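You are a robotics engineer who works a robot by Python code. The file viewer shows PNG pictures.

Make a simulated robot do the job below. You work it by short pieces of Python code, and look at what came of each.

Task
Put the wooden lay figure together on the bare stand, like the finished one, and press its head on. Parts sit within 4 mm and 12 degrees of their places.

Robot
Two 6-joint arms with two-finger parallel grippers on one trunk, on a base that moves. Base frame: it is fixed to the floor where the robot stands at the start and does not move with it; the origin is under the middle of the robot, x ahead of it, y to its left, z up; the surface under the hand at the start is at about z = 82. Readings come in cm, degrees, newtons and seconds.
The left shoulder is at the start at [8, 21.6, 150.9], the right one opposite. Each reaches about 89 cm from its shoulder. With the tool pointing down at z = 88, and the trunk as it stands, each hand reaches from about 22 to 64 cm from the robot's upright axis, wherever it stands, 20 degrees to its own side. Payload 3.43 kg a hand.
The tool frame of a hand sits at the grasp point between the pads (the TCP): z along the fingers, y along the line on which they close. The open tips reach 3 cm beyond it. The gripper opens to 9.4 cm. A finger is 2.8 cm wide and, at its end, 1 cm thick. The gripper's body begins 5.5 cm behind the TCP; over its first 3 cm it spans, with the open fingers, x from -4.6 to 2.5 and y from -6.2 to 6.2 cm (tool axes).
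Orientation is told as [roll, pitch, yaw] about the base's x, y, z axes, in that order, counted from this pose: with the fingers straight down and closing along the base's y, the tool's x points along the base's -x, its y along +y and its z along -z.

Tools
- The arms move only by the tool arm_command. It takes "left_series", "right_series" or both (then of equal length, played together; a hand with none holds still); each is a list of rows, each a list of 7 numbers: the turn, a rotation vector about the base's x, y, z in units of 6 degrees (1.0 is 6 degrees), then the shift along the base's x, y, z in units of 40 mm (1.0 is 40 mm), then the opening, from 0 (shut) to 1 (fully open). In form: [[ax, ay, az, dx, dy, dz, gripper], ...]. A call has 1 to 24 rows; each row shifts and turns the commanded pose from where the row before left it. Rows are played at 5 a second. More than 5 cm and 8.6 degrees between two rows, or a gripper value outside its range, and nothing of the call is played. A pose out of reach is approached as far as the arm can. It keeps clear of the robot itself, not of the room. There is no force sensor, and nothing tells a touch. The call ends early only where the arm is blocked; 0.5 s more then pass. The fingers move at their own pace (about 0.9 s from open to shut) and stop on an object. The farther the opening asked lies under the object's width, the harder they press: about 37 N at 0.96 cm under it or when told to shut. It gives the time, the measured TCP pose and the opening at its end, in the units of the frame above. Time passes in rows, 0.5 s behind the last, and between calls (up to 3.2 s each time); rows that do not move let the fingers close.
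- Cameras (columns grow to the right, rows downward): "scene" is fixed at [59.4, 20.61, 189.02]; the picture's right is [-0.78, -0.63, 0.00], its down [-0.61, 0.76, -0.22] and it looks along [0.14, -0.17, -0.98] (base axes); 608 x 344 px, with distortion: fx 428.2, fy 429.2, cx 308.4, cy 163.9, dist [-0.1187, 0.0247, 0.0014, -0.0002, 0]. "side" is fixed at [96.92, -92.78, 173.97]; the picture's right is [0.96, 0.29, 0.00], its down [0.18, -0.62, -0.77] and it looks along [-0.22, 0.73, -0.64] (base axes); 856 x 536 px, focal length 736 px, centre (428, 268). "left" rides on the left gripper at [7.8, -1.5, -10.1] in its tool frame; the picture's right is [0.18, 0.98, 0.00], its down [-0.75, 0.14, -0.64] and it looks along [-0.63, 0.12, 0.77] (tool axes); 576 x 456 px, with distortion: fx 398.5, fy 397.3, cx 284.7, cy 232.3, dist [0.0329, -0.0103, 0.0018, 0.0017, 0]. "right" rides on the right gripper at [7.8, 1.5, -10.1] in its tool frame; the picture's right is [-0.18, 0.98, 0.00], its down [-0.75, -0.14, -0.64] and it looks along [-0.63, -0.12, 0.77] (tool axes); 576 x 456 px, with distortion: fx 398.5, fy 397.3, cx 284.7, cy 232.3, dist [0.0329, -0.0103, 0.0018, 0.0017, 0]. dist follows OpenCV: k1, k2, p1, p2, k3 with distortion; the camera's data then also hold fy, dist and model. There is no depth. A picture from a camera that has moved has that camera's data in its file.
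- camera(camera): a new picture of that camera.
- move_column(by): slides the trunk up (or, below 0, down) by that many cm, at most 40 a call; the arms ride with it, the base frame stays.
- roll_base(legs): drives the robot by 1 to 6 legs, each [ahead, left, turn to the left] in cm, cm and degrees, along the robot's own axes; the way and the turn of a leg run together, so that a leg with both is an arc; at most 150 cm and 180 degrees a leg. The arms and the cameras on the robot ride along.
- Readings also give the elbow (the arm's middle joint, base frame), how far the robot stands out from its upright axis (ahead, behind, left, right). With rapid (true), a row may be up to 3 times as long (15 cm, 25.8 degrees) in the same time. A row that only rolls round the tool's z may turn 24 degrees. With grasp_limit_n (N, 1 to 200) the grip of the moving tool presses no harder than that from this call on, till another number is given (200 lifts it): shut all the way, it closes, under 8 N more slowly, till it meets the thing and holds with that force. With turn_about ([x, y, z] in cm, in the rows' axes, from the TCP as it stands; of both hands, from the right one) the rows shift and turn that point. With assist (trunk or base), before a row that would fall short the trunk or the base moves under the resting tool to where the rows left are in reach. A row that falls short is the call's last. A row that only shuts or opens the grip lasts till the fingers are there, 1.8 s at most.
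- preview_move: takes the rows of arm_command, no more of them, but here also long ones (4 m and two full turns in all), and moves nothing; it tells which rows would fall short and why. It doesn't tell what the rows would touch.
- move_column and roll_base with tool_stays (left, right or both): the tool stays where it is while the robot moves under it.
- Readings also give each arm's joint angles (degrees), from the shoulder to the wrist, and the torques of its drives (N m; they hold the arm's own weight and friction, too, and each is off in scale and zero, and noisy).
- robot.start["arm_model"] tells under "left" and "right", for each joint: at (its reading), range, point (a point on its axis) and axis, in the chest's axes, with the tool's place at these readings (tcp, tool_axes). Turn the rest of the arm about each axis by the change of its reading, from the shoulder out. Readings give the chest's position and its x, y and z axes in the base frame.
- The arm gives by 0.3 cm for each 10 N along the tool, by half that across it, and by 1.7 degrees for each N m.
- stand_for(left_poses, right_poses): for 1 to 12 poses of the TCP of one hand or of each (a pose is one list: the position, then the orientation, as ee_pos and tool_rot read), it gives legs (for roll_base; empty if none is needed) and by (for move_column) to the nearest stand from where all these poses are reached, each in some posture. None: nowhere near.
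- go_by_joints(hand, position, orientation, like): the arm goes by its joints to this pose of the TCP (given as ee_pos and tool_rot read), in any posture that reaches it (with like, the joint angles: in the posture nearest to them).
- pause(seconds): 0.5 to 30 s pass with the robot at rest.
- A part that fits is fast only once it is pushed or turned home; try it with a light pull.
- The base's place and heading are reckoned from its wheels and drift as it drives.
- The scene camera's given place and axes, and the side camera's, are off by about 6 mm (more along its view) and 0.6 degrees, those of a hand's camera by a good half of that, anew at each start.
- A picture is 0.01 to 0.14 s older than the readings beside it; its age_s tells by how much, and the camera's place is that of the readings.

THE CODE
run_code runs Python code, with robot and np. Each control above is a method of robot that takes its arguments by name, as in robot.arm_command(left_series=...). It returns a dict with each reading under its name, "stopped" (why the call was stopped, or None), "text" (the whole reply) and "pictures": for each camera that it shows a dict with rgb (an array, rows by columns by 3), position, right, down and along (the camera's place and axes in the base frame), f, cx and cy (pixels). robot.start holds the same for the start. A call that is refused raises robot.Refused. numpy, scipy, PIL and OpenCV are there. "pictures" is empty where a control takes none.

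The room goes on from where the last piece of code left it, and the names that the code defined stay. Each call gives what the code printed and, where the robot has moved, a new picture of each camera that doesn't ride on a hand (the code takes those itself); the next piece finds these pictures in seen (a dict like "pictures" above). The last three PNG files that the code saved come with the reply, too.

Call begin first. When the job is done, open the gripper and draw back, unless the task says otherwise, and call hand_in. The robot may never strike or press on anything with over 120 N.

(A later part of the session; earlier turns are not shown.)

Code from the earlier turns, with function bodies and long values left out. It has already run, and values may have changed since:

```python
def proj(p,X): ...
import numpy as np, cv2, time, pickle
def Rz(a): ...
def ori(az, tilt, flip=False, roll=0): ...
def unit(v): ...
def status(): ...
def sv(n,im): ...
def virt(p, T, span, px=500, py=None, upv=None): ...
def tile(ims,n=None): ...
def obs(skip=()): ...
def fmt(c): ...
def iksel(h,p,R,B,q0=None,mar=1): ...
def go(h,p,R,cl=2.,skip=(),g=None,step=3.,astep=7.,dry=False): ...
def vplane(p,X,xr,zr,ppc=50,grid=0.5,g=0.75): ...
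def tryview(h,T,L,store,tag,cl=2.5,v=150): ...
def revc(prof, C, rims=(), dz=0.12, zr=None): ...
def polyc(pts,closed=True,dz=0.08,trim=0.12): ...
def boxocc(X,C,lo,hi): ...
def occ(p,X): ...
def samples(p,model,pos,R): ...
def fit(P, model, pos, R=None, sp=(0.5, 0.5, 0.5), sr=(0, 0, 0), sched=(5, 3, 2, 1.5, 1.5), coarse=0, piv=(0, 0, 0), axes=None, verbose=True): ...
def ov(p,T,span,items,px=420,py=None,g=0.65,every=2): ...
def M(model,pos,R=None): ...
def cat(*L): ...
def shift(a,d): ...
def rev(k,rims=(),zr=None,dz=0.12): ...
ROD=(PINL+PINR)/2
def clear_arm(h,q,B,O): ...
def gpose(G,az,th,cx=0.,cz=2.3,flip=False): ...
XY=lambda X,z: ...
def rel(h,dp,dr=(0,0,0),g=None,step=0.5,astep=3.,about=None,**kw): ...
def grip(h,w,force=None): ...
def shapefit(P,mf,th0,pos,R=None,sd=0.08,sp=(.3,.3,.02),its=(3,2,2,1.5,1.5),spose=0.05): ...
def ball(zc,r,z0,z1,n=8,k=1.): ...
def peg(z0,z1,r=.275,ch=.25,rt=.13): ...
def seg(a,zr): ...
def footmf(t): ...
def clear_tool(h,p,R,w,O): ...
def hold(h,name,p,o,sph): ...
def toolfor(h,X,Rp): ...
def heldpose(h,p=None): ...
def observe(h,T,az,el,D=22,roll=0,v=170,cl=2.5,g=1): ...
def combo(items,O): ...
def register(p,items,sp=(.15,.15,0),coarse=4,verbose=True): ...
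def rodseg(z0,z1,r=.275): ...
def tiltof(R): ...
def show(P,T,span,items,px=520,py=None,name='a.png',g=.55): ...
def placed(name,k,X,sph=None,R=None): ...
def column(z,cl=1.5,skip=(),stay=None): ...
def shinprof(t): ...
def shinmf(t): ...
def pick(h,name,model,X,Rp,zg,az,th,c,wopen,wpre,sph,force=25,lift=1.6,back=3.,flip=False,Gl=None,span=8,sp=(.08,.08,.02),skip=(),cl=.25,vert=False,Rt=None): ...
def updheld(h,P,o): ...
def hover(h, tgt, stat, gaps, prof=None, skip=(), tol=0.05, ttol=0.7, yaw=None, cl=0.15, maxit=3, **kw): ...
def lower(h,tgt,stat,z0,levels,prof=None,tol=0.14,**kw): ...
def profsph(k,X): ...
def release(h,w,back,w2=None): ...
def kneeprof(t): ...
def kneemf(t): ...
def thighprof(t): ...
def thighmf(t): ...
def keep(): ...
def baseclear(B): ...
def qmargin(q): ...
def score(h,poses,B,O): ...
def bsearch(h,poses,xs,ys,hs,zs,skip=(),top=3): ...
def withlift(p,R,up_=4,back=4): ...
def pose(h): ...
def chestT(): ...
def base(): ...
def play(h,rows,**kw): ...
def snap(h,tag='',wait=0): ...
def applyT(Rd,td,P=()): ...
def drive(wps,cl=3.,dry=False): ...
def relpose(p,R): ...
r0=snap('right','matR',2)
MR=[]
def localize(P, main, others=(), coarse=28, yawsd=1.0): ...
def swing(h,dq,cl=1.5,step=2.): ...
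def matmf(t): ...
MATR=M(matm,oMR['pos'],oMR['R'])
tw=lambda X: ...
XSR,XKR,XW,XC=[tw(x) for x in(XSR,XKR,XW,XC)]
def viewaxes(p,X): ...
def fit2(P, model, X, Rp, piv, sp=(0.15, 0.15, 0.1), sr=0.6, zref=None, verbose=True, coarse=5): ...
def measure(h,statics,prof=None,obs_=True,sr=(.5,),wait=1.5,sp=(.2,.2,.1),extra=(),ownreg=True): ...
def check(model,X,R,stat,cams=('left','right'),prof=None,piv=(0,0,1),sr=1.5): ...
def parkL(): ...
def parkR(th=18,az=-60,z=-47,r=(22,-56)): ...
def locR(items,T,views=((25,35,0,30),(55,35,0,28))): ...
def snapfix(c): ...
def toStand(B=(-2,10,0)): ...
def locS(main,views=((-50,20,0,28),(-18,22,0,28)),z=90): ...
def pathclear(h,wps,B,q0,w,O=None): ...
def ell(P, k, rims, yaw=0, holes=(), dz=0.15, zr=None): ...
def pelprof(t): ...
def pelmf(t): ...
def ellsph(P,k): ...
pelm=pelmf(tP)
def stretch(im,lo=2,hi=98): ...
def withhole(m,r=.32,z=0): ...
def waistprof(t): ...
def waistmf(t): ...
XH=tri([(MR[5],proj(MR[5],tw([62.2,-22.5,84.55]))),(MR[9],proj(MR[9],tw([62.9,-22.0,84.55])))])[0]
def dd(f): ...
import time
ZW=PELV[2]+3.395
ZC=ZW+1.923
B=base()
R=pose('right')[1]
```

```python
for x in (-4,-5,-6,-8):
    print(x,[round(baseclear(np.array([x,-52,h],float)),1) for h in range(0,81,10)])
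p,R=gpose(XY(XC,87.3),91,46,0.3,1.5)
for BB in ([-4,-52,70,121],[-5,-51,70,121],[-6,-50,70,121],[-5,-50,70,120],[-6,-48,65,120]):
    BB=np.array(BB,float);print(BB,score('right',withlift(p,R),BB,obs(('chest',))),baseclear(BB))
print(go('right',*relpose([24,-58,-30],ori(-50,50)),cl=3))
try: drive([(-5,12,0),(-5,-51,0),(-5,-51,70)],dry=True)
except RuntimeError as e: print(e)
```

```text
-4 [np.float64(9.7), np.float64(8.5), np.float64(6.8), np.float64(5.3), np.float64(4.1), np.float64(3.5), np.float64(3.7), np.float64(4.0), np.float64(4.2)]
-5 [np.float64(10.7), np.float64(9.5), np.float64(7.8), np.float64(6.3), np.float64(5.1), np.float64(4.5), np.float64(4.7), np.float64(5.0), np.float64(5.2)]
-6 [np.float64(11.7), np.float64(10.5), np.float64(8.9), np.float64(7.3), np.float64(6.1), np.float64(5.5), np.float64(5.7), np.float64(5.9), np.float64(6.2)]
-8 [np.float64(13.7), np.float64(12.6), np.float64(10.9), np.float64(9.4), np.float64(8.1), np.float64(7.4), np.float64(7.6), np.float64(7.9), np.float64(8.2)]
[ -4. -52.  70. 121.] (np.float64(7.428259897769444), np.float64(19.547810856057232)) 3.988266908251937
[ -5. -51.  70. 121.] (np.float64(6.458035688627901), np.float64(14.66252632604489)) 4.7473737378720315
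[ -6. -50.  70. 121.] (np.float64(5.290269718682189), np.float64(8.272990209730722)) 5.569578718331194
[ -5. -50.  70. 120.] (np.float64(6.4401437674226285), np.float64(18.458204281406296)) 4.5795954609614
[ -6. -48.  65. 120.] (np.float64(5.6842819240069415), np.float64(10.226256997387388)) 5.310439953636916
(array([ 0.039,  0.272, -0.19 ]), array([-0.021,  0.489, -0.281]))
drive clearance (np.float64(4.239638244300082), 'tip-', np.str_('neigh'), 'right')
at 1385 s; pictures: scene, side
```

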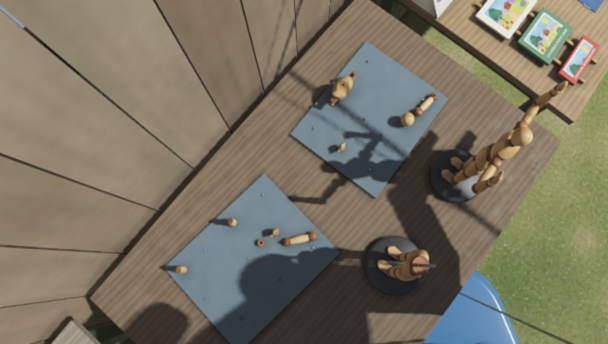

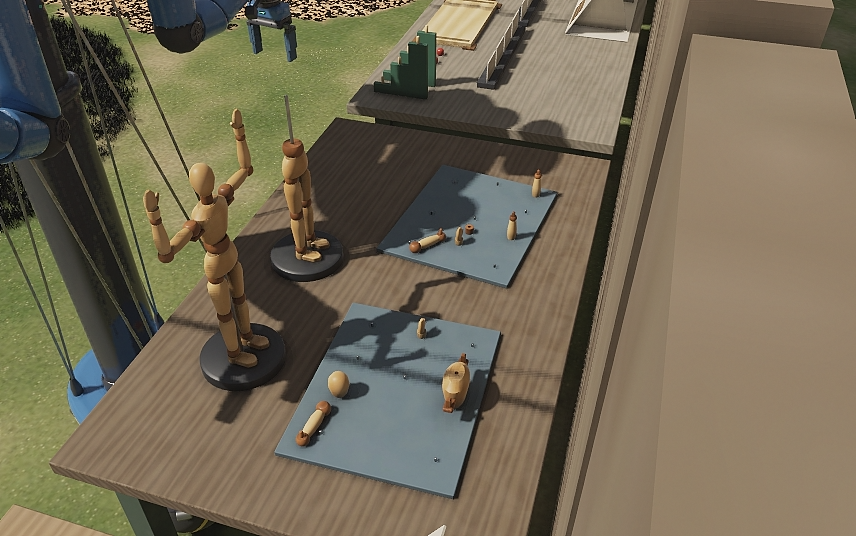

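```python
drive([(-5,12,0),(-5,-51,0),(-5,-51,35)]);status()
```

```text
drive clearance (np.float64(5.642642794315968), 'base', 'legs')
base [ -5.636 -50.103  33.95  150.38 ] []
left [-25.34   0.92  98.17] [  0.    0.  112.8] w 9.37 q [  82.7   -4.7    0.   109.9    0.  -105.1   -2.7]
right [ 45.1  -86.57 120.08] [ -0.5 -49.9 -17.2] w 9.38 q [ 75.9  -6.4   0.  140.7  19.1 -87.6 -18.3]
base [ -5.636 -50.103  33.95  150.38 ] [-6.44, -50.92, 32.5] t 1392.7
at 1393 s; pictures: scene, side
```

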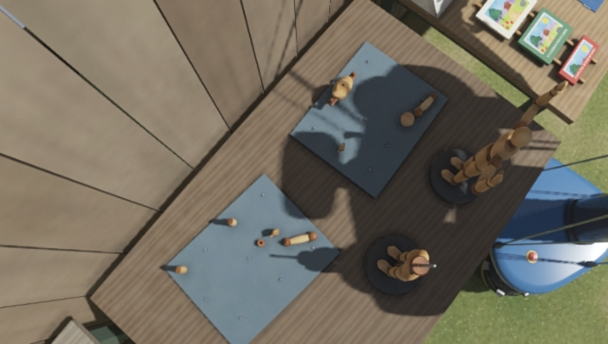

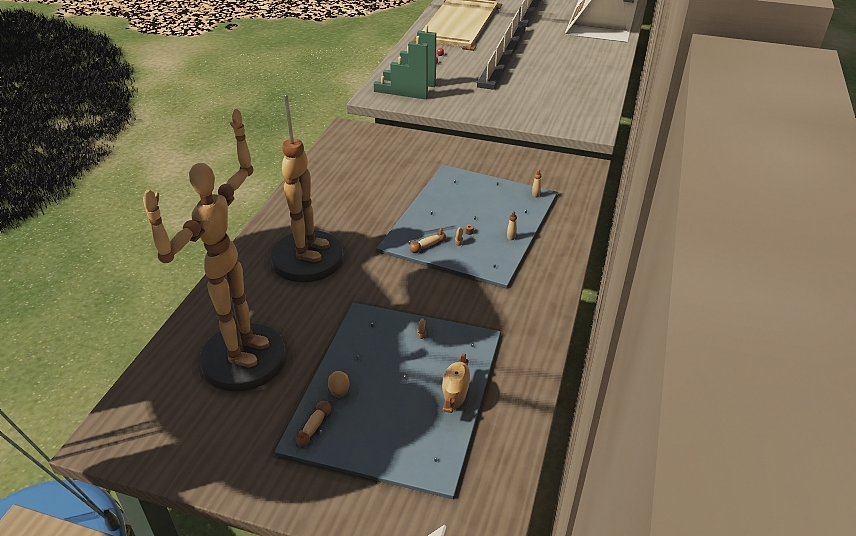

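```python
b=base();drive([(b[0],b[1],70)]);status()
print(go('right',[66,-40,110],ori(60,35),cl=3))
column(138,cl=3);status()
```

```text
drive clearance (np.float64(4.867840698322327), 'tip-', np.str_('neigh'), 'right')
base [ -5.636 -50.103  68.805 150.38 ] []
left [-51.35 -19.3   98.19] [  0.   -0.1 147.6] w 9.37 q [  82.7   -4.7    0.   109.9    0.  -105.1   -2.7]
right [ 56.35 -50.68 120.23] [ -0.5 -49.9  17.7] w 9.38 q [ 75.9  -6.4   0.  140.7  19.1 -87.6 -18.3]
base [ -5.636 -50.103  68.805 150.38 ] [-6.22, -51.05, 67.7] t 1396.4
(array([-0.001,  0.336, -0.16 ]), array([-0.046,  0.121,  0.271]))
Traceback (most recent call last):
  File "code145", line 3, in <module>
    column(138,cl=3);status()
    ~~~~~~^^^^^^^^^^
  File "code49", line 19, in column
    if c[0]<cl: raise RuntimeError('column clearance %s'%(c,))
                ^^^^^^^^^^^^^^^^^^^^^^^^^^^^^^^^^^^^^^^^^^^^^^
RuntimeError: column clearance (np.float64(2.682949938204617), 'wrist', np.str_('neigh'), 'right')
at 1398 s; pictures: scene, side
```

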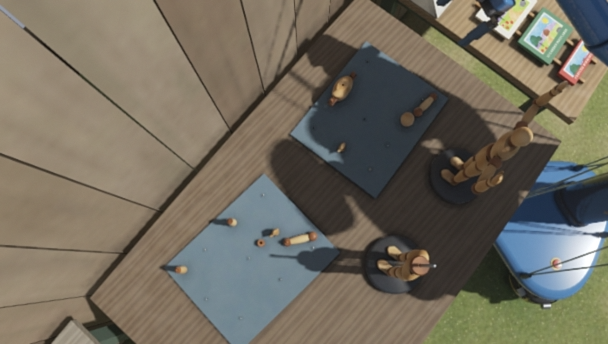

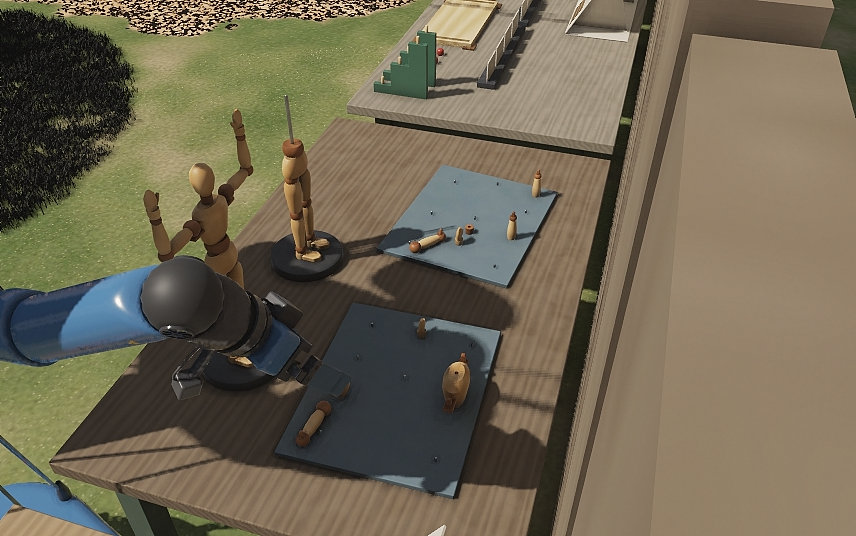

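```python
print(len(MR),len(r0) if isinstance(r0,list) else type(r0))
for f_ in (ell,pelprof,pelmf,pelm,shapefit,vplane,localize,peg,ball,polyc,boxocc,cat,shift,rev,revc,seg,waistmf,samples):
    print(f_.__name__,':',dd(f_),'\n')
```

```text
14 <class 'dict'>
ell : np array k 1 1.0 () =>Sx; _rz yaw () =>Ry_; P Ry_ Sx dz holes rims zr <c> =>m; m RET; 

pelprof : list zip ZP t None 6 () () t 7 [] t 6 [] + RET; 

pelmf : ell pelprof t () t 8 [] 4 / 0 t 0 [] t 7 [] t 6 [] t 9 [] 20 * t 7 [] 0.32 () RET; 

m : C Ry_ @ =>C; revc P C Sx / rims dz zr () =>('X', 'T'); X Sx * =>('X', 'T'); Sx * =>T; holes FOR =>('z', 'r'); C 2 [] z 0.5 + bool(>) IF np linspace 0 2 np pi * 24 False ('endpoint',) () =>f; np vstack X np c_ r np cos f () * r np sin f () * f 0 * z + [] () =>X; np vstack T np c_ np sin f () np cos f () f 0 * [] () =>T; X Ry_ T @ T Ry_ T @ RET; 

shapefit : np array th0 float () =>th0; len th0 () =>('n', 'R'); IF np eye 3 () R =>R; np array pos float () =>pos0; np zeros n 3 + 2 len P () * + () =>x; np concatenate np broadcast_to ('sd', 'n') () ('sp', 'spose') 2 len P () * * () =>sds; its FOR =>S; np diag 1 sds 2 ** / () =>('H', 'x'); sds 2 ** / =>g; =>inl; =>JJ; =>dd; =>ww; enumerate P () FOR =>v; =>p; Rof p () None 2 =>A; ('pos0', 'x') ('n', 'n') 3 + + ('x', 'n') 3 + 2 v * + n 5 + 2 v * + A @ + =>ps; samples p mf ('th0', 'x') None n + () ps R () =>X; =>uv; =>nr; len X () 5 bool(<) IF edges p uv nr S () =>d; =>w; np zeros len X () len x () () =>J; ps X R T @ + =>W; range 3 () FOR =>k; proj p W np eye 3 () k [] 0.01 * + () uv - nr * sum 1 () 0.01 / J None None n k + =>None; J None None ('n', 'n') 3 + [] A T @ J None None n 3 + 2 v * + n 5 + 2 v * + =>None; range n () FOR =>k; ('th0', 'x') None n + =>t; t k [] 0.01 += =>None; mf t () p position [] ps - R @ () =>X2; =>_;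 proj p ps X2 R T @ + () =>u2; cKDTree X2 () query X () =>D; =>i; np clip u2 i [] uv - nr * sum 1 () 0.01 / -45 45 () D 0.1 < * J None None k =>None; JJ append J () dd append d () ww append w () np vstack JJ () =>J; np concatenate dd () =>d; np concatenate ww () =>w0; np zeros len x () () =>dx; range 6 () FOR =>k; d J dx @ - =>r; w0 1 r max 0.7 S 1 k + / () / 2 ** + 2 ** / =>w; np linalg solve H J T J w None None None [] * @ + g J T w d * @ + () =>dx; x dx += =>x; print shape ('th0', 'x') None n + pos ('pos0', 'x') ('n', 'n') 3 + + inl %.2f np abs r () 0.8 < w0 0.2 > & mean () % () ('th0', 'x') None n + ('pos0', 'x') ('n', 'n') 3 + + RET; 

vplane : np array X float () p position [] - =>d; 0 d 2 =>None; unit d () =>d; plane ('p', 'X') 0 [] X 1 [] 0 d 1 [] d 0 [] 0 (0, 0, 1) ('xr', 'zr') ('ppc', 'grid') g () RET; 

localize : np array main 0 [] pos [] float () =>O; =>obs_; P FOR =>p; unit ('O', 'p') position [] - () =>d; unit np cross d (0, 0, 1.0) () () =>rt; np array rt np cross ('d', 'rt') () d () T =>A; fit p combo ('main', 'O') () O (2, 2, 0) A (3, 2, 1.5) coarse False ('sp', 'axes', 'sched', 'coarse', 'verbose') () =>o; print   coarse o x [] None 2 inl %.2f n %d o inl [] o n [] % () o inl [] 0.35 bool(>) IF obs_ append p proj ('p', 'o') pos [] () () len obs_ () 1 bool(>) IF tri obs_ () 0 [] =>X; print   tri z err X 2 [] O 2 [] - () O 2 [] X 2 =>None; onz obs_ 0 [] O 2 [] () () =>X; fit P combo ('main', 'O') () X (0.5, 0.5, 0) (4, 3, 2, 1.5) False ('sp', 'sched', 'verbose') () =>('o', 'o'); pos [] =>X; np eye 3 () =>Rb; others IF None =>best; np arange -2.4 2.41 0.3 () FOR =>a; fit P combo list others () O () X Rz a () (0, 0, 0) (0, 0, 0.2) (2, 1.5) False ('sp', 'sr', 'sched', 'verbose') () =>t; best IF t inl [] best inl [] bool(>) IF t =>best; best IF print   yaw logR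 best R [] () 2 [] inl %.2f n %d best inl [] best n [] % () best R [] =>Rb; fit P combo list main () list others () + O () ('X', 'Rb') (0.2, 0.2, 0) (0, 0, 0.3) (2, 1.5, 1.5) False ('sp', 'sr', 'sched', 'verbose') () =>o; print drift o pos [] O - yaw logR o R [] () 2 [] inl %.2f o inl [] % sd o sd [] (0, 1, 5) [] () o R [] T =>Rd; applyT Rd O Rd o pos [] @ - P () o RET; RuntimeError IF 

peg : ('z0', 'r') ('z1', 'ch') - r ('z1', 'rt') RET; 

ball : np linspace ('z0', 'z1') n 1 + () z FOR =>('z', 'z'); np sqrt max ('r', 'r') * ('z', 'zc') - k / 2 ** - 0.0001 () () =>z; RET; =>z; 

polyc : np array pts float () =>pts; =>X; =>T; zip ('pts', 'closed') IF np roll pts -1 0 () pts 1 None () FOR =>('a', 'b'); np linspace trim 1 trim - max 2 int np linalg norm ('b', 'a') - () dz / () () () FOR =>('t', 'X'); append ('a', 'b') a - t * + () T append unit ('b', 'a') - () () np array X () np array T () RET; 

boxocc : ('C', 'X') - =>D; np where np abs D () 1e-09 < 1e-09 D () =>D; np array lo () X - D / =>a; np array hi () X - D / =>b; np minimum ('a', 'b') () max 1 () =>t0; np maximum ('a', 'b') () min 1 () =>('t1', 't1'); np maximum t0 0.002 () > t0 1 < & RET; 

cat : np vstack L a FOR =>('a', 'a'); 0 [] =>a; () np vstack L a FOR =>('a', 'a'); 1 [] =>a; () RET; =>a; =>a; 

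shift : a 0 [] np array d float () + a 1 [] RET; 

rev : dz k rims zr <c> RET; 

revc : np array prof float () =>P; np hypot C 0 [] C 1 [] () =>rho; np arctan2 C 1 [] C 0 [] () =>f0; =>X; =>T; zip ('P', 'P') 1 None () FOR =>('z1', 'r1'); =>('z2', 'r2'); ('z2', 'z1') - 1e-06 bool(<) IF ('r2', 'r1') - ('z2', 'z1') - / =>k; max 1 int round ('z2', 'z1') - dz / () () () =>n; np arange n () 0.5 + n / FOR =>t; ('z1', 'z2') z1 - t * + =>z; ('r1', 'r2') r1 - t * + =>r; r ('k', 'C') 2 [] z - * + rho / =>c; abs c () 0.97 bool(>) IF zr IF zr 0 [] z bool(<=) IF zr 1 [] bool(<=) IF (1, -1) FOR =>sg; f0 sg np arccos c () * + =>f; np array np cos f () np sin f () 0 () =>e; X append e r * 0 0 z + () T append e k * (0, 0, 1) + () np array X () reshape -1 3 () =>X; np array T () reshape -1 3 () =>T; =>X2; =>T2; rims FOR =>z; =>r; np linspace 0 2 np pi * max 16 int 2 np pi * r * dz / () () False ('endpoint',) () FOR =>f; X2 append r np cos f () * r np sin f () * z () T2 append np sin f () np cos f () 0 () X2 IF np vstack X X2 () =>X; np vstack T T2 () =>T; revocc ('P', 'X') C 0.035 () =>m; X m [] T m [] RET; 

seg : a 0 [] None None 2 [] zr 0 [] >= a 0 [] None None 2 [] zr 1 [] <= & =>('m', 'a'); 0 [] m [] a 1 [] m [] RET; 

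waistmf : waistprof t () =>P; P t <c> RET; 

samples : model p position [] pos - R @ () =>('X', 'T'); len X () 0 bool(==) IF X np zeros (0, 2) () np zeros (0, 2) () RET; ('pos', 'X') R T @ + =>W; proj ('p', 'W') () reshape -1 2 () =>uv; proj ('p', 'W') 0.01 T * R T @ + () reshape -1 2 () uv - =>t; np linalg norm t 1 True ('axis', 'keepdims') () =>('nt', 't'); nt 1e-12 + /= =>t; p rgb [] shape None 2 =>('H', 'Wd'); uv None None 0 [] 3 > uv None None 0 [] Wd 4 - < & uv None None 1 [] 3 > & uv None None 1 [] H 4 - < & occ ('p', 'W') () & ('W', 'p') position [] - p along [] @ 1 > & =>m; ('X', 'm') [] ('uv', 'm') [] t None None None None -1 [] 1 -1 * m [] RET;
at 1398 s; pictures: none, as the robot has not moved
```

```python
def inview(p,X):
    uv=proj(p,np.array(X,float)).ravel();return 20<uv[0]<556 and 20<uv[1]<340 and not occ(p,np.array([X],float))[0]
def azel(p,X):
    d=np.array(X)-p['position'];return round(np.degrees(np.arctan2(d[1],d[0]))),round(np.degrees(-np.arcsin(d[2]/np.linalg.norm(d)))),round(np.linalg.norm(d))
PC=[p for p in MR if inview(p,XC+[0,0,3])];print([azel(p,XC+[0,0,3]) for p in PC])
PH=[p for p in MR if inview(p,XY(XH,85.4))];print([azel(p,XY(XH,85.4)) for p in PH])
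sv('a.png',tile([virt(p,XC+[0,0,3],13,380,300) for p in PC],4))
sv('b.png',tile([virt(p,XY(XH,85.4),7,300,300) for p in PH],5))
```

```text
[(39, 26, 31), (23, 27, 31), (58, 27, 31), (39, 14, 31), (39, 37, 31), (40, 46, 30), (35, 31, 31), (55, 29, 31), (43, 32, 29), (39, 25, 24), (19, 61, 26)]
[(73, 45, 20), (69, 28, 17), (108, 69, 25), (65, 44, 26), (143, 69, 23), (-178, 76, 24)]
Traceback (most recent call last):
  File "code147", line 7, in <module>
    sv('a.png',tile([virt(p,XC+[0,0,3],13,380,300) for p in PC],4))
               ~~~~^^^^^^^^^^^^^^^^^^^^^^^^^^^^^^^^^^^^^^^^^^^^^^^
AttributeError: 'dict' object has no attribute 'shape'
at 1398 s; pictures: none, as the robot has not moved
```

```python
print(dd(virt));print(dd(ov))
sv('a.png',tile([ov(p,XC+[0,0,3],13,[],380,300) for p in PC],4))
sv('b.png',tile([vplane(p,XH,(-3,3),(82.5,89),60) for p in PH[:2]]+[vplane(PH[3],XH,(-3,3),(82.5,89),60)],3))
```

```text
np array T float () =>('T', 'T'); p position [] - =>d; np linalg norm d () =>('D', 'd'); D /= =>('d', 'py'); IF px =>py; upv IF np array upv float () abs d 2 [] () 0.93 bool(<) IF np array (0, 0, 1.0) () np array (1.0, 0, 0) () =>u; unit ('u', 'd') ('d', 'u') @ * - () =>dn; np cross ('dn', 'd') () =>('rt', 'px'); D * span / =>f; p position [] ('rt', 'dn') ('d', 'f') px 1 - 2 / py 1 - 2 / p ('position', 'right', 'down', 'along', 'f', 'cx', 'cy', 'src') =>v; np arange px () v cx [] - f / =>xs; np arange py () v cy [] - f / =>ys; p position [] ('D', 'd') xs None None None None [] rt * + ys None None None None [] dn * + * + =>X; sample ('p', 'X') () v rgb =>None; v RET;
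virt ('p', 'T') ('span', 'px') py () =>v; gam v rgb [] g () copy () =>im; ((0, 255, 0), (255, 0, 255), (0, 255, 255), (255, 255, 0)) =>cols; enumerate items () FOR =>('n', 'o'); isinstance o dict () IF samples ('p', 'o') model [] o pos [] o R [] () 0 [] =>('X', 'o'); pos [] ('X', 'o') R [] T @ + =>W; np atleast_2d o () =>W; len W () 0 bool(==) IF proj ('v', 'W') () reshape -1 2 () FOR =>u; cv2 circle im int round u 0 [] 16 * () () int round u 1 [] 16 * () () isinstance o dict () IF 10 28 ('cols', 'n') 4 % [] -1 cv2 LINE_AA 4 () im RET;
at 1398 s; pictures: a.png, b.png
```

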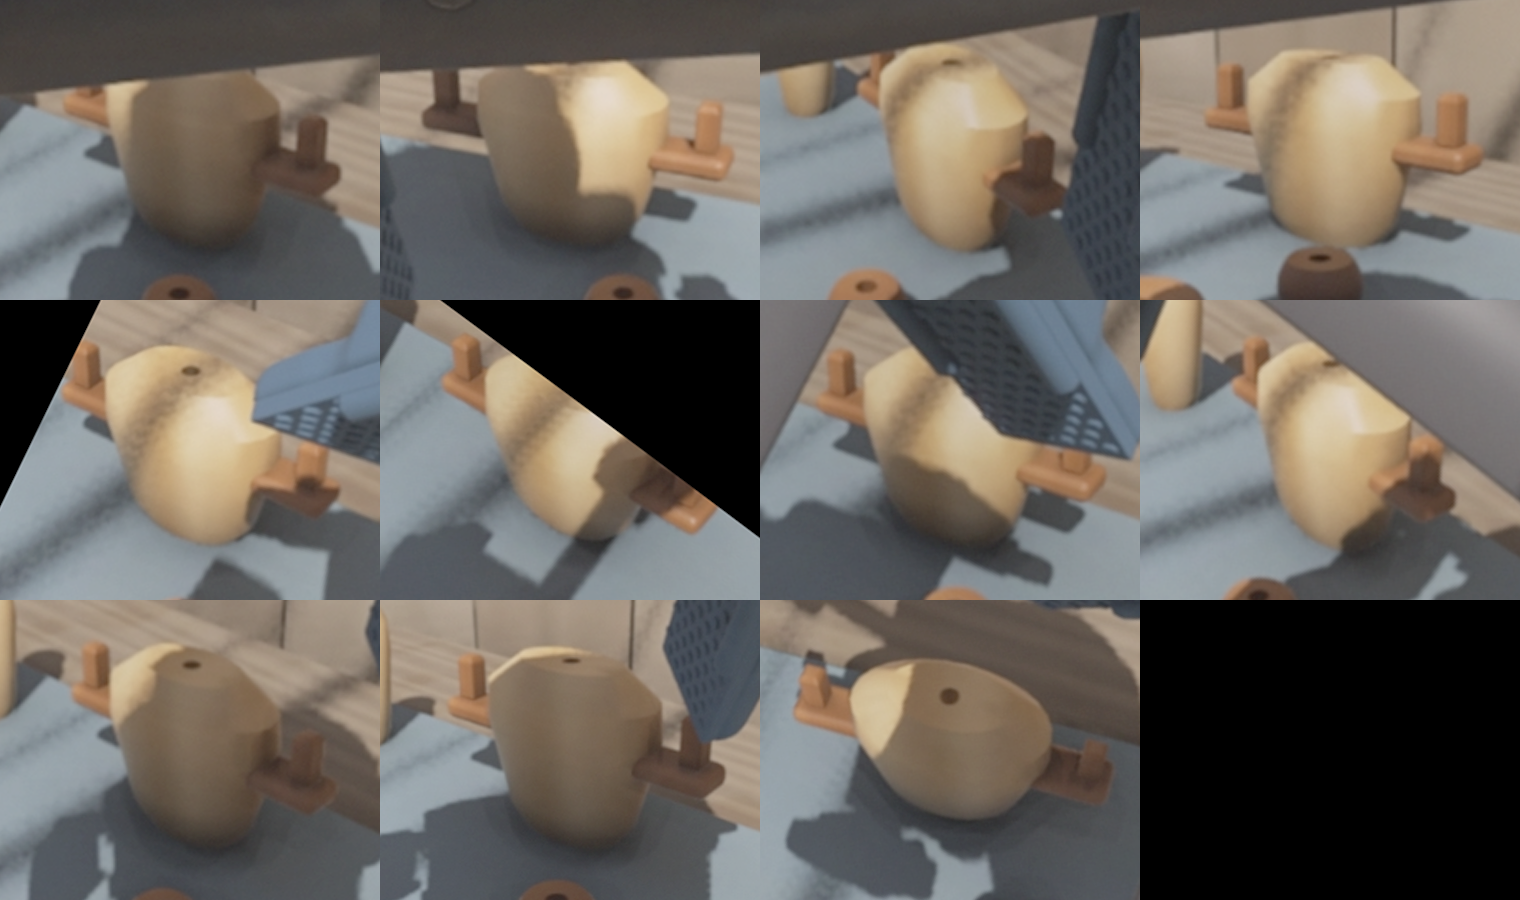

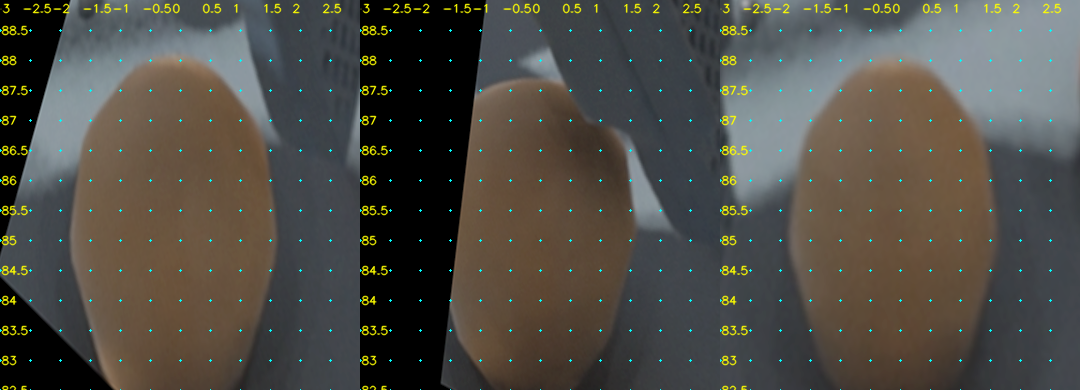

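```python
def loft(S,rims=(),dz=0.15):
    S=np.array(S,float)  # z, rx, ry
    ph=np.linspace(0,2*np.pi,97)
    def sil(C):
        X=[];T=[]
        for (z1,a1,b1),(z2,a2,b2) in zip(S,S[1:]):
            if z2-z1<1e-6: continue
            ka=(a2-a1)/(z2-z1);kb=(b2-b1)/(z2-z1)
            n=max(1,int(round(np.sqrt((z2-z1)**2+(a2-a1)**2)/dz)))
            for t in (np.arange(n)+.5)/n:
                z=z1+(z2-z1)*t;a=a1+(a2-a1)*t;b=b1+(b2-b1)*t
                c,s=np.cos(ph),np.sin(ph)
                g=(C[0]-a*c)*c/a+(C[1]-b*s)*s/b-(C[2]-z)*(c*c*ka/a+s*s*kb/b)
                for i in np.where(g[:-1]*g[1:]<0)[0]:
                    f=ph[i]+(ph[1]-ph[0])*g[i]/(g[i]-g[i+1])
                    x=np.array([a*np.cos(f),b*np.sin(f),z]);nn=np.array([np.cos(f)/a,np.sin(f)/b,-(np.cos(f)**2*ka/a+np.sin(f)**2*kb/b)])
                    X.append(x);T.append(unit(np.cross(nn,C-x)))
        for z,a,b in rims:
            for f in np.linspace(0,2*np.pi,max(16,int(np.pi*(a+b)/dz)),endpoint=False):
                X.append([a*np.cos(f),b*np.sin(f),z]);T.append(unit(np.array([-a*np.sin(f),b*np.cos(f),0])))
        return np.array(X).reshape(-1,3),np.array(T).reshape(-1,3)
    def ins(X,e):
        a=np.interp(X[...,2],S[:,0],S[:,1])-e;b=np.interp(X[...,2],S[:,0],S[:,2])-e
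        return (X[...,2]>S[0,0]+e)&(X[...,2]<S[-1,0]-e)&(a>0)&((X[...,0]/a)**2+(X[...,1]/b)**2<1)
    return sil,ins
def rbox(lo,hi,rho,dz=0.12):
    lo=np.array(lo,float)+rho;hi=np.array(hi,float)-rho;cen=(lo+hi)/2
    def sil(C):
        X=[];T=[]
        fr=lambda k,s:(C[k]>hi[k]) if s else (C[k]<lo[k])
        for k in range(3):
            i,j=(k+1)%3,(k+2)%3
            for si in (0,1):
                for sj in (0,1):
                    if fr(i,si)==fr(j,sj): continue
                    n=max(2,int((hi[k]-lo[k])/dz));t=np.eye(3)[k]
                    for u in (np.arange(n)+.5)/n:
                        x=np.zeros(3);x[k]=lo[k]+(hi[k]-lo[k])*u;x[i]=(lo,hi)[si][i];x[j]=(lo,hi)[sj][j]
                        nn=unit(np.cross(t,C-x));nn*=np.sign(nn@(x-cen));X.append(x+rho*nn);T.append(t)
        return np.array(X).reshape(-1,3),np.array(T).reshape(-1,3)
    def ins(X,e): return np.linalg.norm(np.maximum(np.maximum(lo-X,X-hi),0),axis=-1)<rho-e
    return sil,ins
def xf(prim,pos,R=None):
    pos=np.array(pos,float);R=np.eye(3) if R is None else R;s,i=prim
    def sil(C):
        X,T=s((C-pos)@R);return pos+X@R.T,T@R.T
    return sil,(lambda X,e:i((X-pos)@R,e))
def curve(X,T): return (lambda C:(X,T)),(lambda X_,e:np.zeros(X_.shape[:-1],bool))
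def circ(c,r,n=20):
    f=np.linspace(0,2*np.pi,n,endpoint=False);return curve(np.array(c)+np.c_[r*np.cos(f),r*np.sin(f),0*f],np.c_[-np.sin(f),np.cos(f),0*f])
def comp(prims,reach=12.,eps=0.035,hidden=()):
    ts=np.r_[np.arange(0,1,.06),np.arange(1,reach,.15)]
    def m(C):
        X,T=cat(*[s(C) for s,i in prims]);D=C-X;D/=np.linalg.norm(D,axis=1,keepdims=True)
        W=X[:,None]+ts[None,:,None]*D[:,None];o=np.zeros(len(X),bool)
        for s,i in list(prims)+list(hidden): o|=i(W,eps).any(1)
        return X[~o],T[~o]
    return m
ZCH=[0,1.4,2.9,4.3,5.3,6.35]
def chestprims(t):
    zs=ZCH[:4]+[t[12],t[13]];S=[(z,t[i],t[6+i]) for i,z in enumerate(zs)]
    bw,bl,b0,b1,pw,py_,pt=t[14:21]
    Pm=[loft(S,[S[0],S[-1]]),circ([0,0,t[13]],.32),circ([0,0,0],.32)]
    for s in (1,-1):
        Pm+=[rbox([-bw,min(s*2.5,s*bl),b0],[bw,max(s*2.5,s*bl),b1],.15),rbox([-pw,s*py_-pw,b1-.3],[pw,s*py_+pw,pt],.1)]
    return Pm
chestmf=lambda t:comp(chestprims(t))
tC=np.array([1.6,1.9,2.05,2.0,1.8,1.45, 2.2,2.75,3.15,3.35,3.3,1.9, 5.3,6.35, .85,5.65,3.35,4.0,.35,4.75,5.55])
RC=Rz(1.5)
sv('a.png',tile([ov(p,XC+[0,0,3],13,[M(chestmf(tC),XC,RC)],380,300) for p in PC],4))
```

```text
at 1398 s; pictures: a.png
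```

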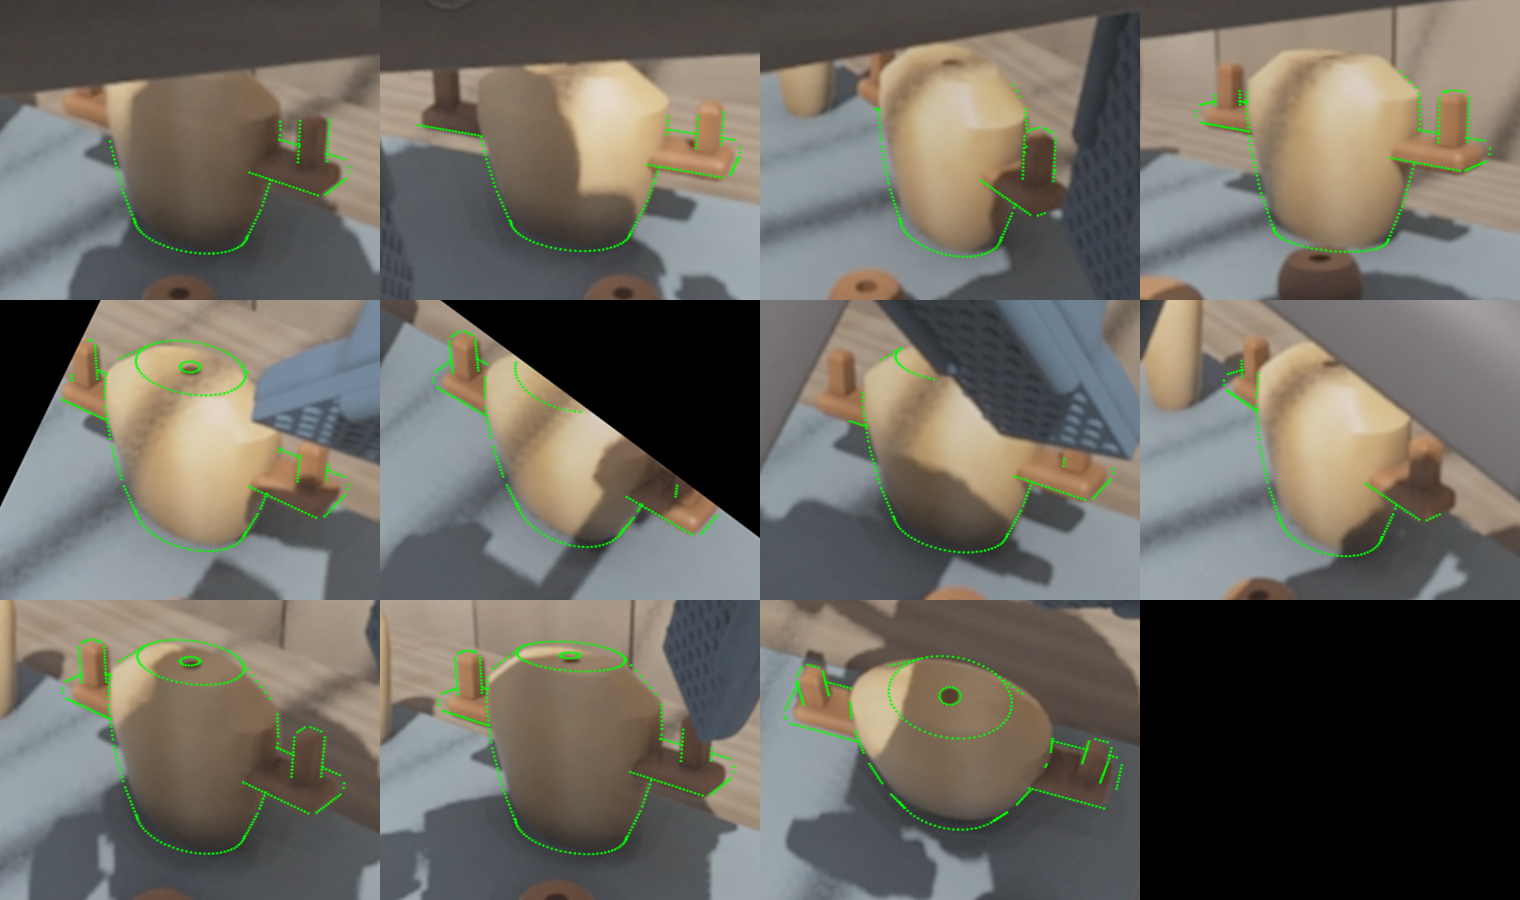

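```python
tC=np.array([1.4,1.7,1.9,1.8,1.6,1.2, 2.1,2.7,3.15,3.35,3.3,1.75, 5.3,6.3, .75,5.45,3.28,3.78,.33,4.72,5.45, 0.0])
def chestmfy(t):
    m=comp(chestprims(t));R=Rz(1.5+t[21]*20)
    def mm(C):
        X,T=m(C@R);return X@R.T,T@R.T
    return mm
t0=time.time()
PCs=[PC[i] for i in (1,2,3,4,8,9,10)]
tC,XC2=shapefit(PCs,chestmfy,tC,XC,sd=0.15,sp=(.1,.1,.02),its=(4,3,2,1.5))
print(time.time()-t0)
RC=Rz(1.5+tC[21]*20);chestm=chestmf(tC)
sv('a.png',tile([ov(p,XC+[0,0,3],13,[M(chestm,XC2,RC)],500,400) for p in PCs],3))
```

```text
shape [ 1.229  1.772  1.847  2.083  1.822  1.186  2.066  2.762  3.143  3.412  3.295  1.998  5.183  6.157  0.727  5.445  3.115  3.801  0.356  4.702  5.383 -0.036] pos [ 79.965 -18.557  83.005] inl 0.80
17.369792699813843
at 1398 s; pictures: a.png
```

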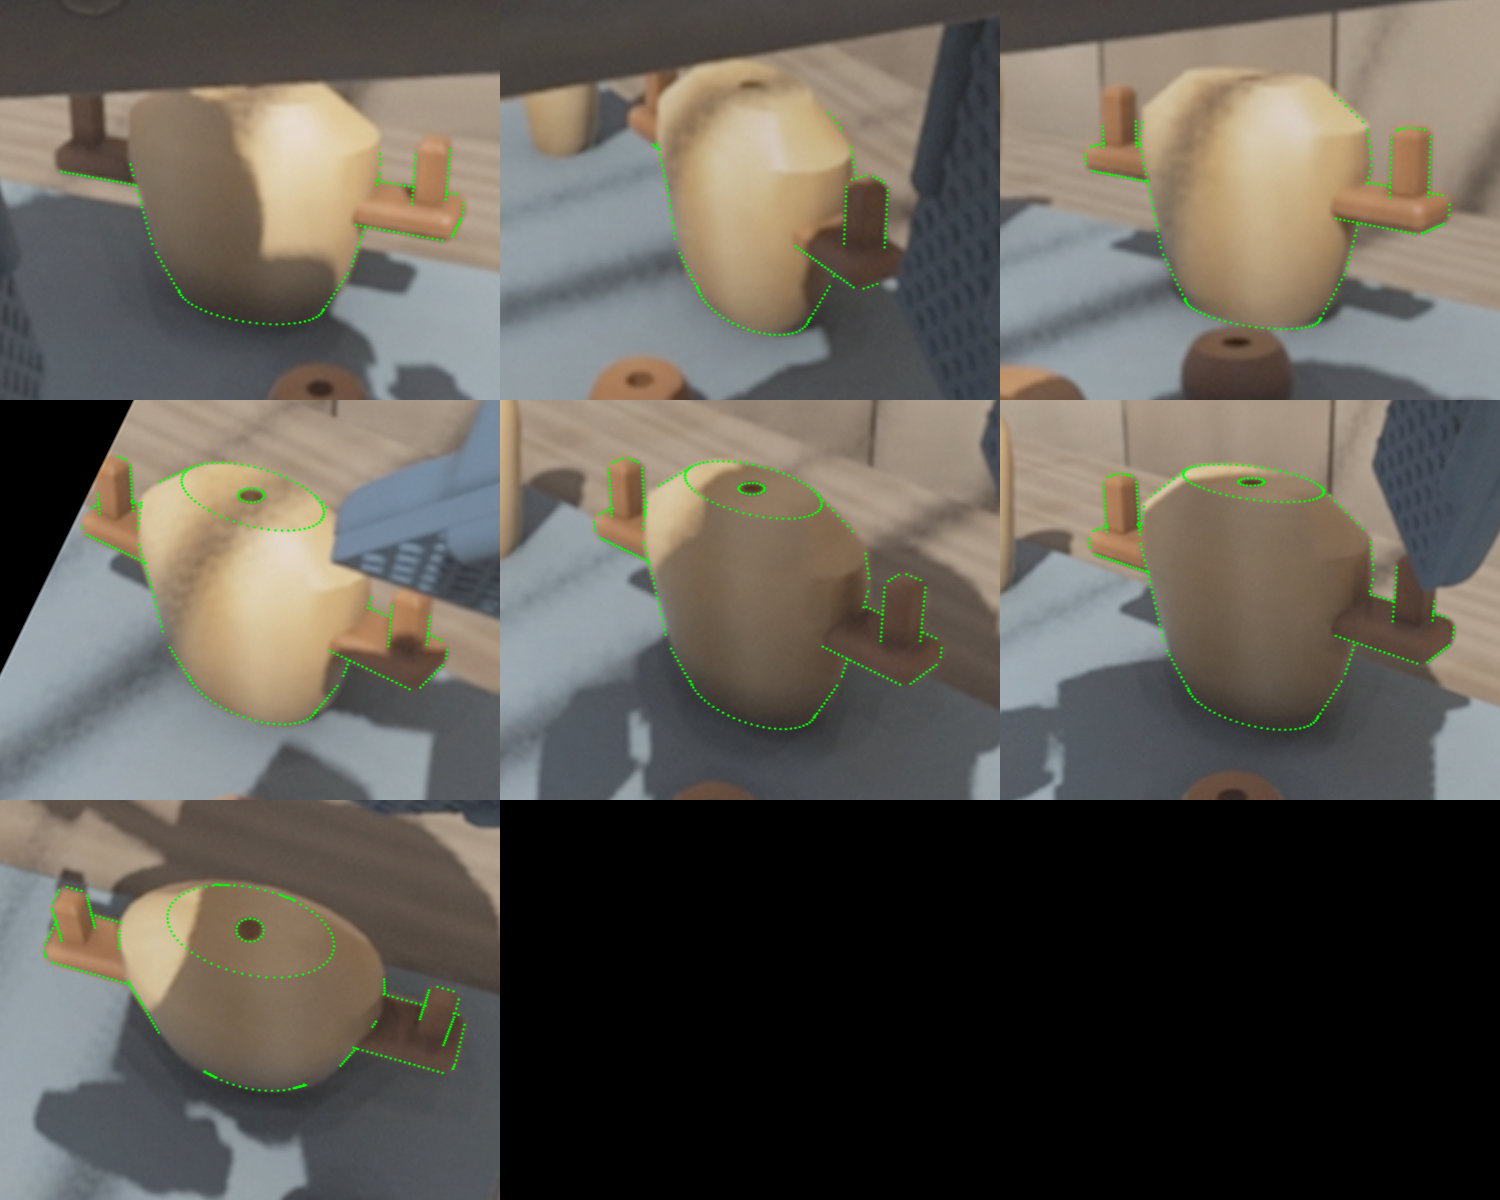

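```python
XC=XC2.copy();XC[2]=83.0
L=[];tryview('right',XC+[0,0,3],[(40,45,0,36),(55,45,0,34),(30,40,0,36)],L,'loc',4)
print(len(L));status()
if L:
    localize(L,[M(chestm,XC,RC)],[MATR],coarse=30)
    sv('a.png',tile([ov(p,XC+[0,0,3],25,[M(chestm,XC,RC),MATR],500,400) for p in L],3))
status()
```

```text
skip 40 45 goal clearance 1.9 elbow/fig
skip 30 40 goal clearance 0.8 fore/fig
1
left [-51.41 -19.14  98.22] [  0.   -0.1 147.6] w 9.37 q [  82.7   -4.7    0.   109.9    0.  -105.1   -2.7]
right [ 71.92 -32.22 102.61] [ -3.2 -16.8  64.7] w 9.38 q [ 51.9  31.    0.   67.6  10.5 -85.1 -48.2]
base [ -5.617 -50.062  68.805 150.33 ] [-6.22, -51.05, 67.7] t 1401.8
  coarse [0.57  0.236] inl 0.66 n 314
  yaw -0.473485126391967 inl 0.76 n 74
drift [ 0.306 -0.602  0.   ] yaw -0.4452783755912931 inl 0.74 sd [0.011 0.016 0.106]
left [-51.41 -19.14  98.22] [  0.   -0.1 147.6] w 9.37 q [  82.7   -4.7    0.   109.9    0.  -105.1   -2.7]
right [ 71.92 -32.22 102.61] [ -3.2 -16.8  64.7] w 9.38 q [ 51.9  31.    0.   67.6  10.5 -85.1 -48.2]
base [ -5.68  -50.127  69.251 150.33 ] [-6.22, -51.05, 67.7] t 1401.8
at 1402 s; pictures: scene, side, a.png
```

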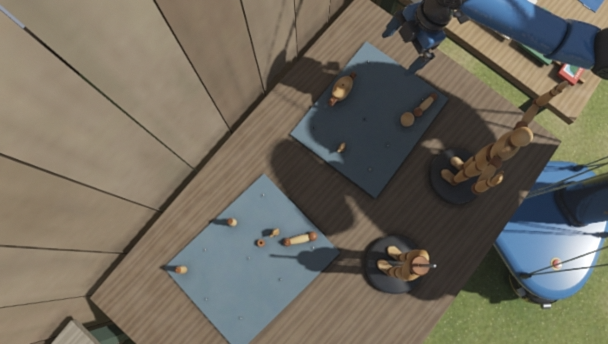

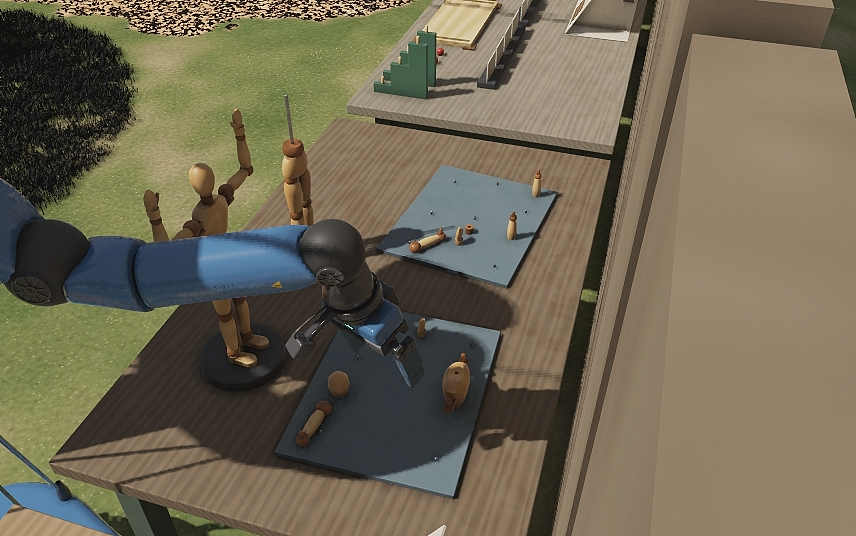

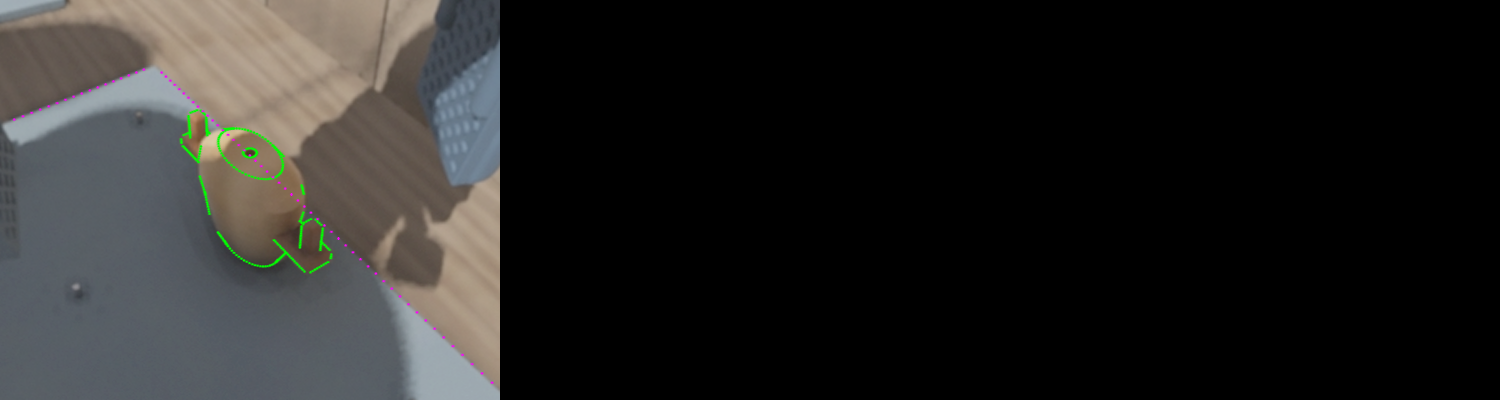

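```python
b=base()
p,R=gpose(XY(XC,87.0),90.8,46,0.3,1.5)
for z in (118,120,122):
    print(z,score('right',withlift(p,R),np.array([b[0],b[1],b[2],z]),obs(('chest',))))
try: column(120,cl=2.5,stay='right')
except RuntimeError as e: print(e)
status()
```

```text
118 (np.float64(6.899783578664521), np.float64(15.8249451787918))
120 (np.float64(6.121703102002209), np.float64(11.711247205492448))
122 (np.float64(5.203648383182904), np.float64(5.912381695411305))
no ik for staying right
left [-51.41 -19.14  98.22] [  0.   -0.1 147.6] w 9.37 q [  82.7   -4.7    0.   109.9    0.  -105.1   -2.7]
right [ 71.92 -32.22 102.61] [ -3.2 -16.8  64.7] w 9.38 q [ 51.9  31.    0.   67.6  10.5 -85.1 -48.2]
base [ -5.68  -50.127  69.251 150.33 ] [-6.22, -51.05, 67.7] t 1401.8
at 1402 s; pictures: none, as the robot has not moved
```

```python
def colas(z,h,cl=2.5):
    z0=base()[3]
    for zz in np.linspace(z,z0,int(abs(z-z0)/2)+2)[:-1]:
        try: column(zz,cl=cl,stay=h);return zz
        except RuntimeError as e:
            if 'clearance' not in str(e) and 'no ik' not in str(e): raise
    return z0
print(colas(120,'right'));status()
for tgt in ([[74,-28,96],ori(70,25)],[[77,-27,95],ori(80,38)]):
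    try: go('right',*tgt,cl=2.5)
    except RuntimeError as e: print(e)
    print(colas(119,'right'));status()
```

```text
131.37375
left [-51.43 -19.11  79.38] [  0.   -0.1 147.6] w 9.37 q [  82.7   -4.6    0.   110.     0.  -105.2   -2.7]
right [ 71.93 -32.18 102.63] [ -3.2 -16.8  64.7] w 9.38 q [  51.8   40.3    0.    86.8   11.3 -113.   -42.8]
base [ -5.595 -49.974  69.251 131.43 ] [-6.22, -51.05, 67.7] t 1405.1
120.77714285714286
left [-51.43 -19.16  68.58] [  0.   -0.1 147.6] w 9.37 q [  82.7   -4.7    0.   109.6    0.  -104.8   -2.7]
right [ 73.8  -31.32  95.78] [  0.1 -24.7  68.3] w 9.38 q [  54.7   44.7    0.    83.3   21.7 -111.9  -44.3]
base [ -5.712 -50.058  69.251 120.81 ] [-6.22, -51.05, 67.7] t 1408.4
119.0
left [-51.37 -19.17  66.74] [  0.   -0.1 147.6] w 9.37 q [  82.7   -4.8    0.   109.5    0.  -104.6   -2.6]
right [ 77.19 -30.22  95.1 ] [  0.2 -38.2  78. ] w 9.38 q [  58.6   48.3    0.    72.7   36.4 -102.5  -55. ]
base [ -5.591 -50.114  69.251 119.22 ] [-6.22, -51.05, 67.7] t 1410.3
at 1410 s; pictures: scene, side
```

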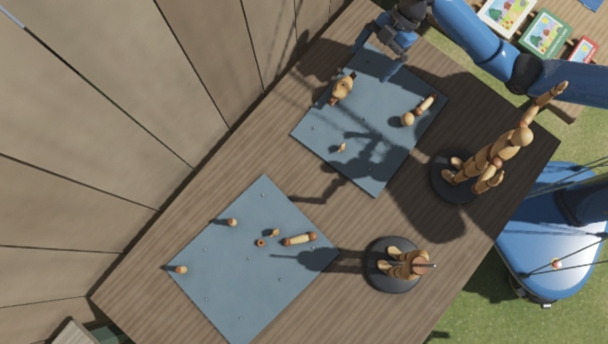

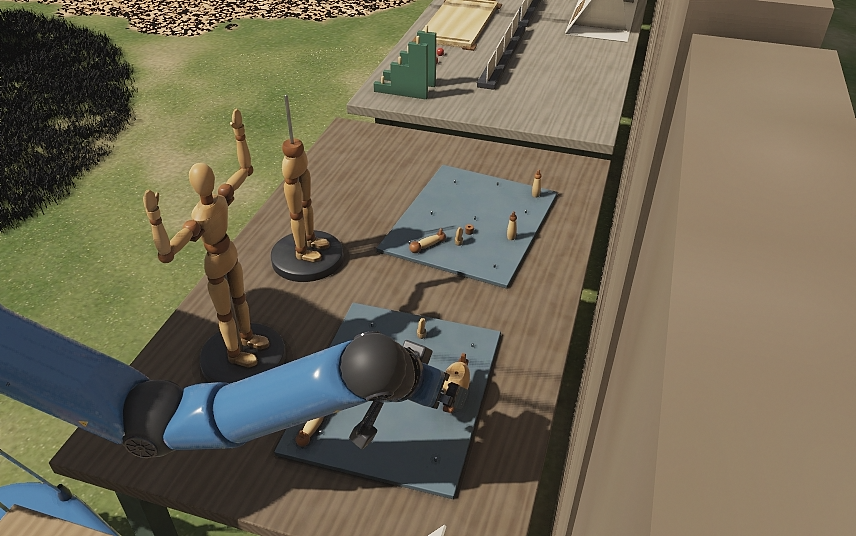

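```python
p,R=gpose(XY(XC,87.0),90.8,46,0.3,1.5)
go('right',p-R[:,2]*6.5,R,cl=1.5)
a1=snap('right','chest',1.5)
go('right',p-R[:,2]*3.5,R,cl=1.0)
a2=snap('right','chest',1.5)
o=fit([a1,a2],chestm,XC,RC,sp=(.3,.3,.02),sr=(0,0,1),coarse=8)
sv('a.png',tile([ov(x,XC+[0,0,3],9,[M(chestm,o['pos'],o['R'])],600,600) for x in (a1,a2)],2));status()
```

```text
fit [ 80.03  -18.582  82.994] dx [ 0.064 -0.025 -0.006 -0.441] sd [0.006 0.026 0.01  0.11 ] inl 0.55 n 556
left [-51.36 -19.17  66.71] [  0.   -0.1 147.6] w 9.37 q [  82.7   -4.8    0.   109.4    0.  -104.6   -2.6]
right [ 79.89 -25.16  90.54] [ -0.2 -45.9  89.2] w 9.38 q [ 57.   56.6   0.   44.5  44.6 -89.5 -74.1]
base [ -5.591 -50.094  69.251 119.22 ] [-6.22, -51.05, 67.7] t 1415.4
at 1415 s; pictures: scene, side, a.png
```

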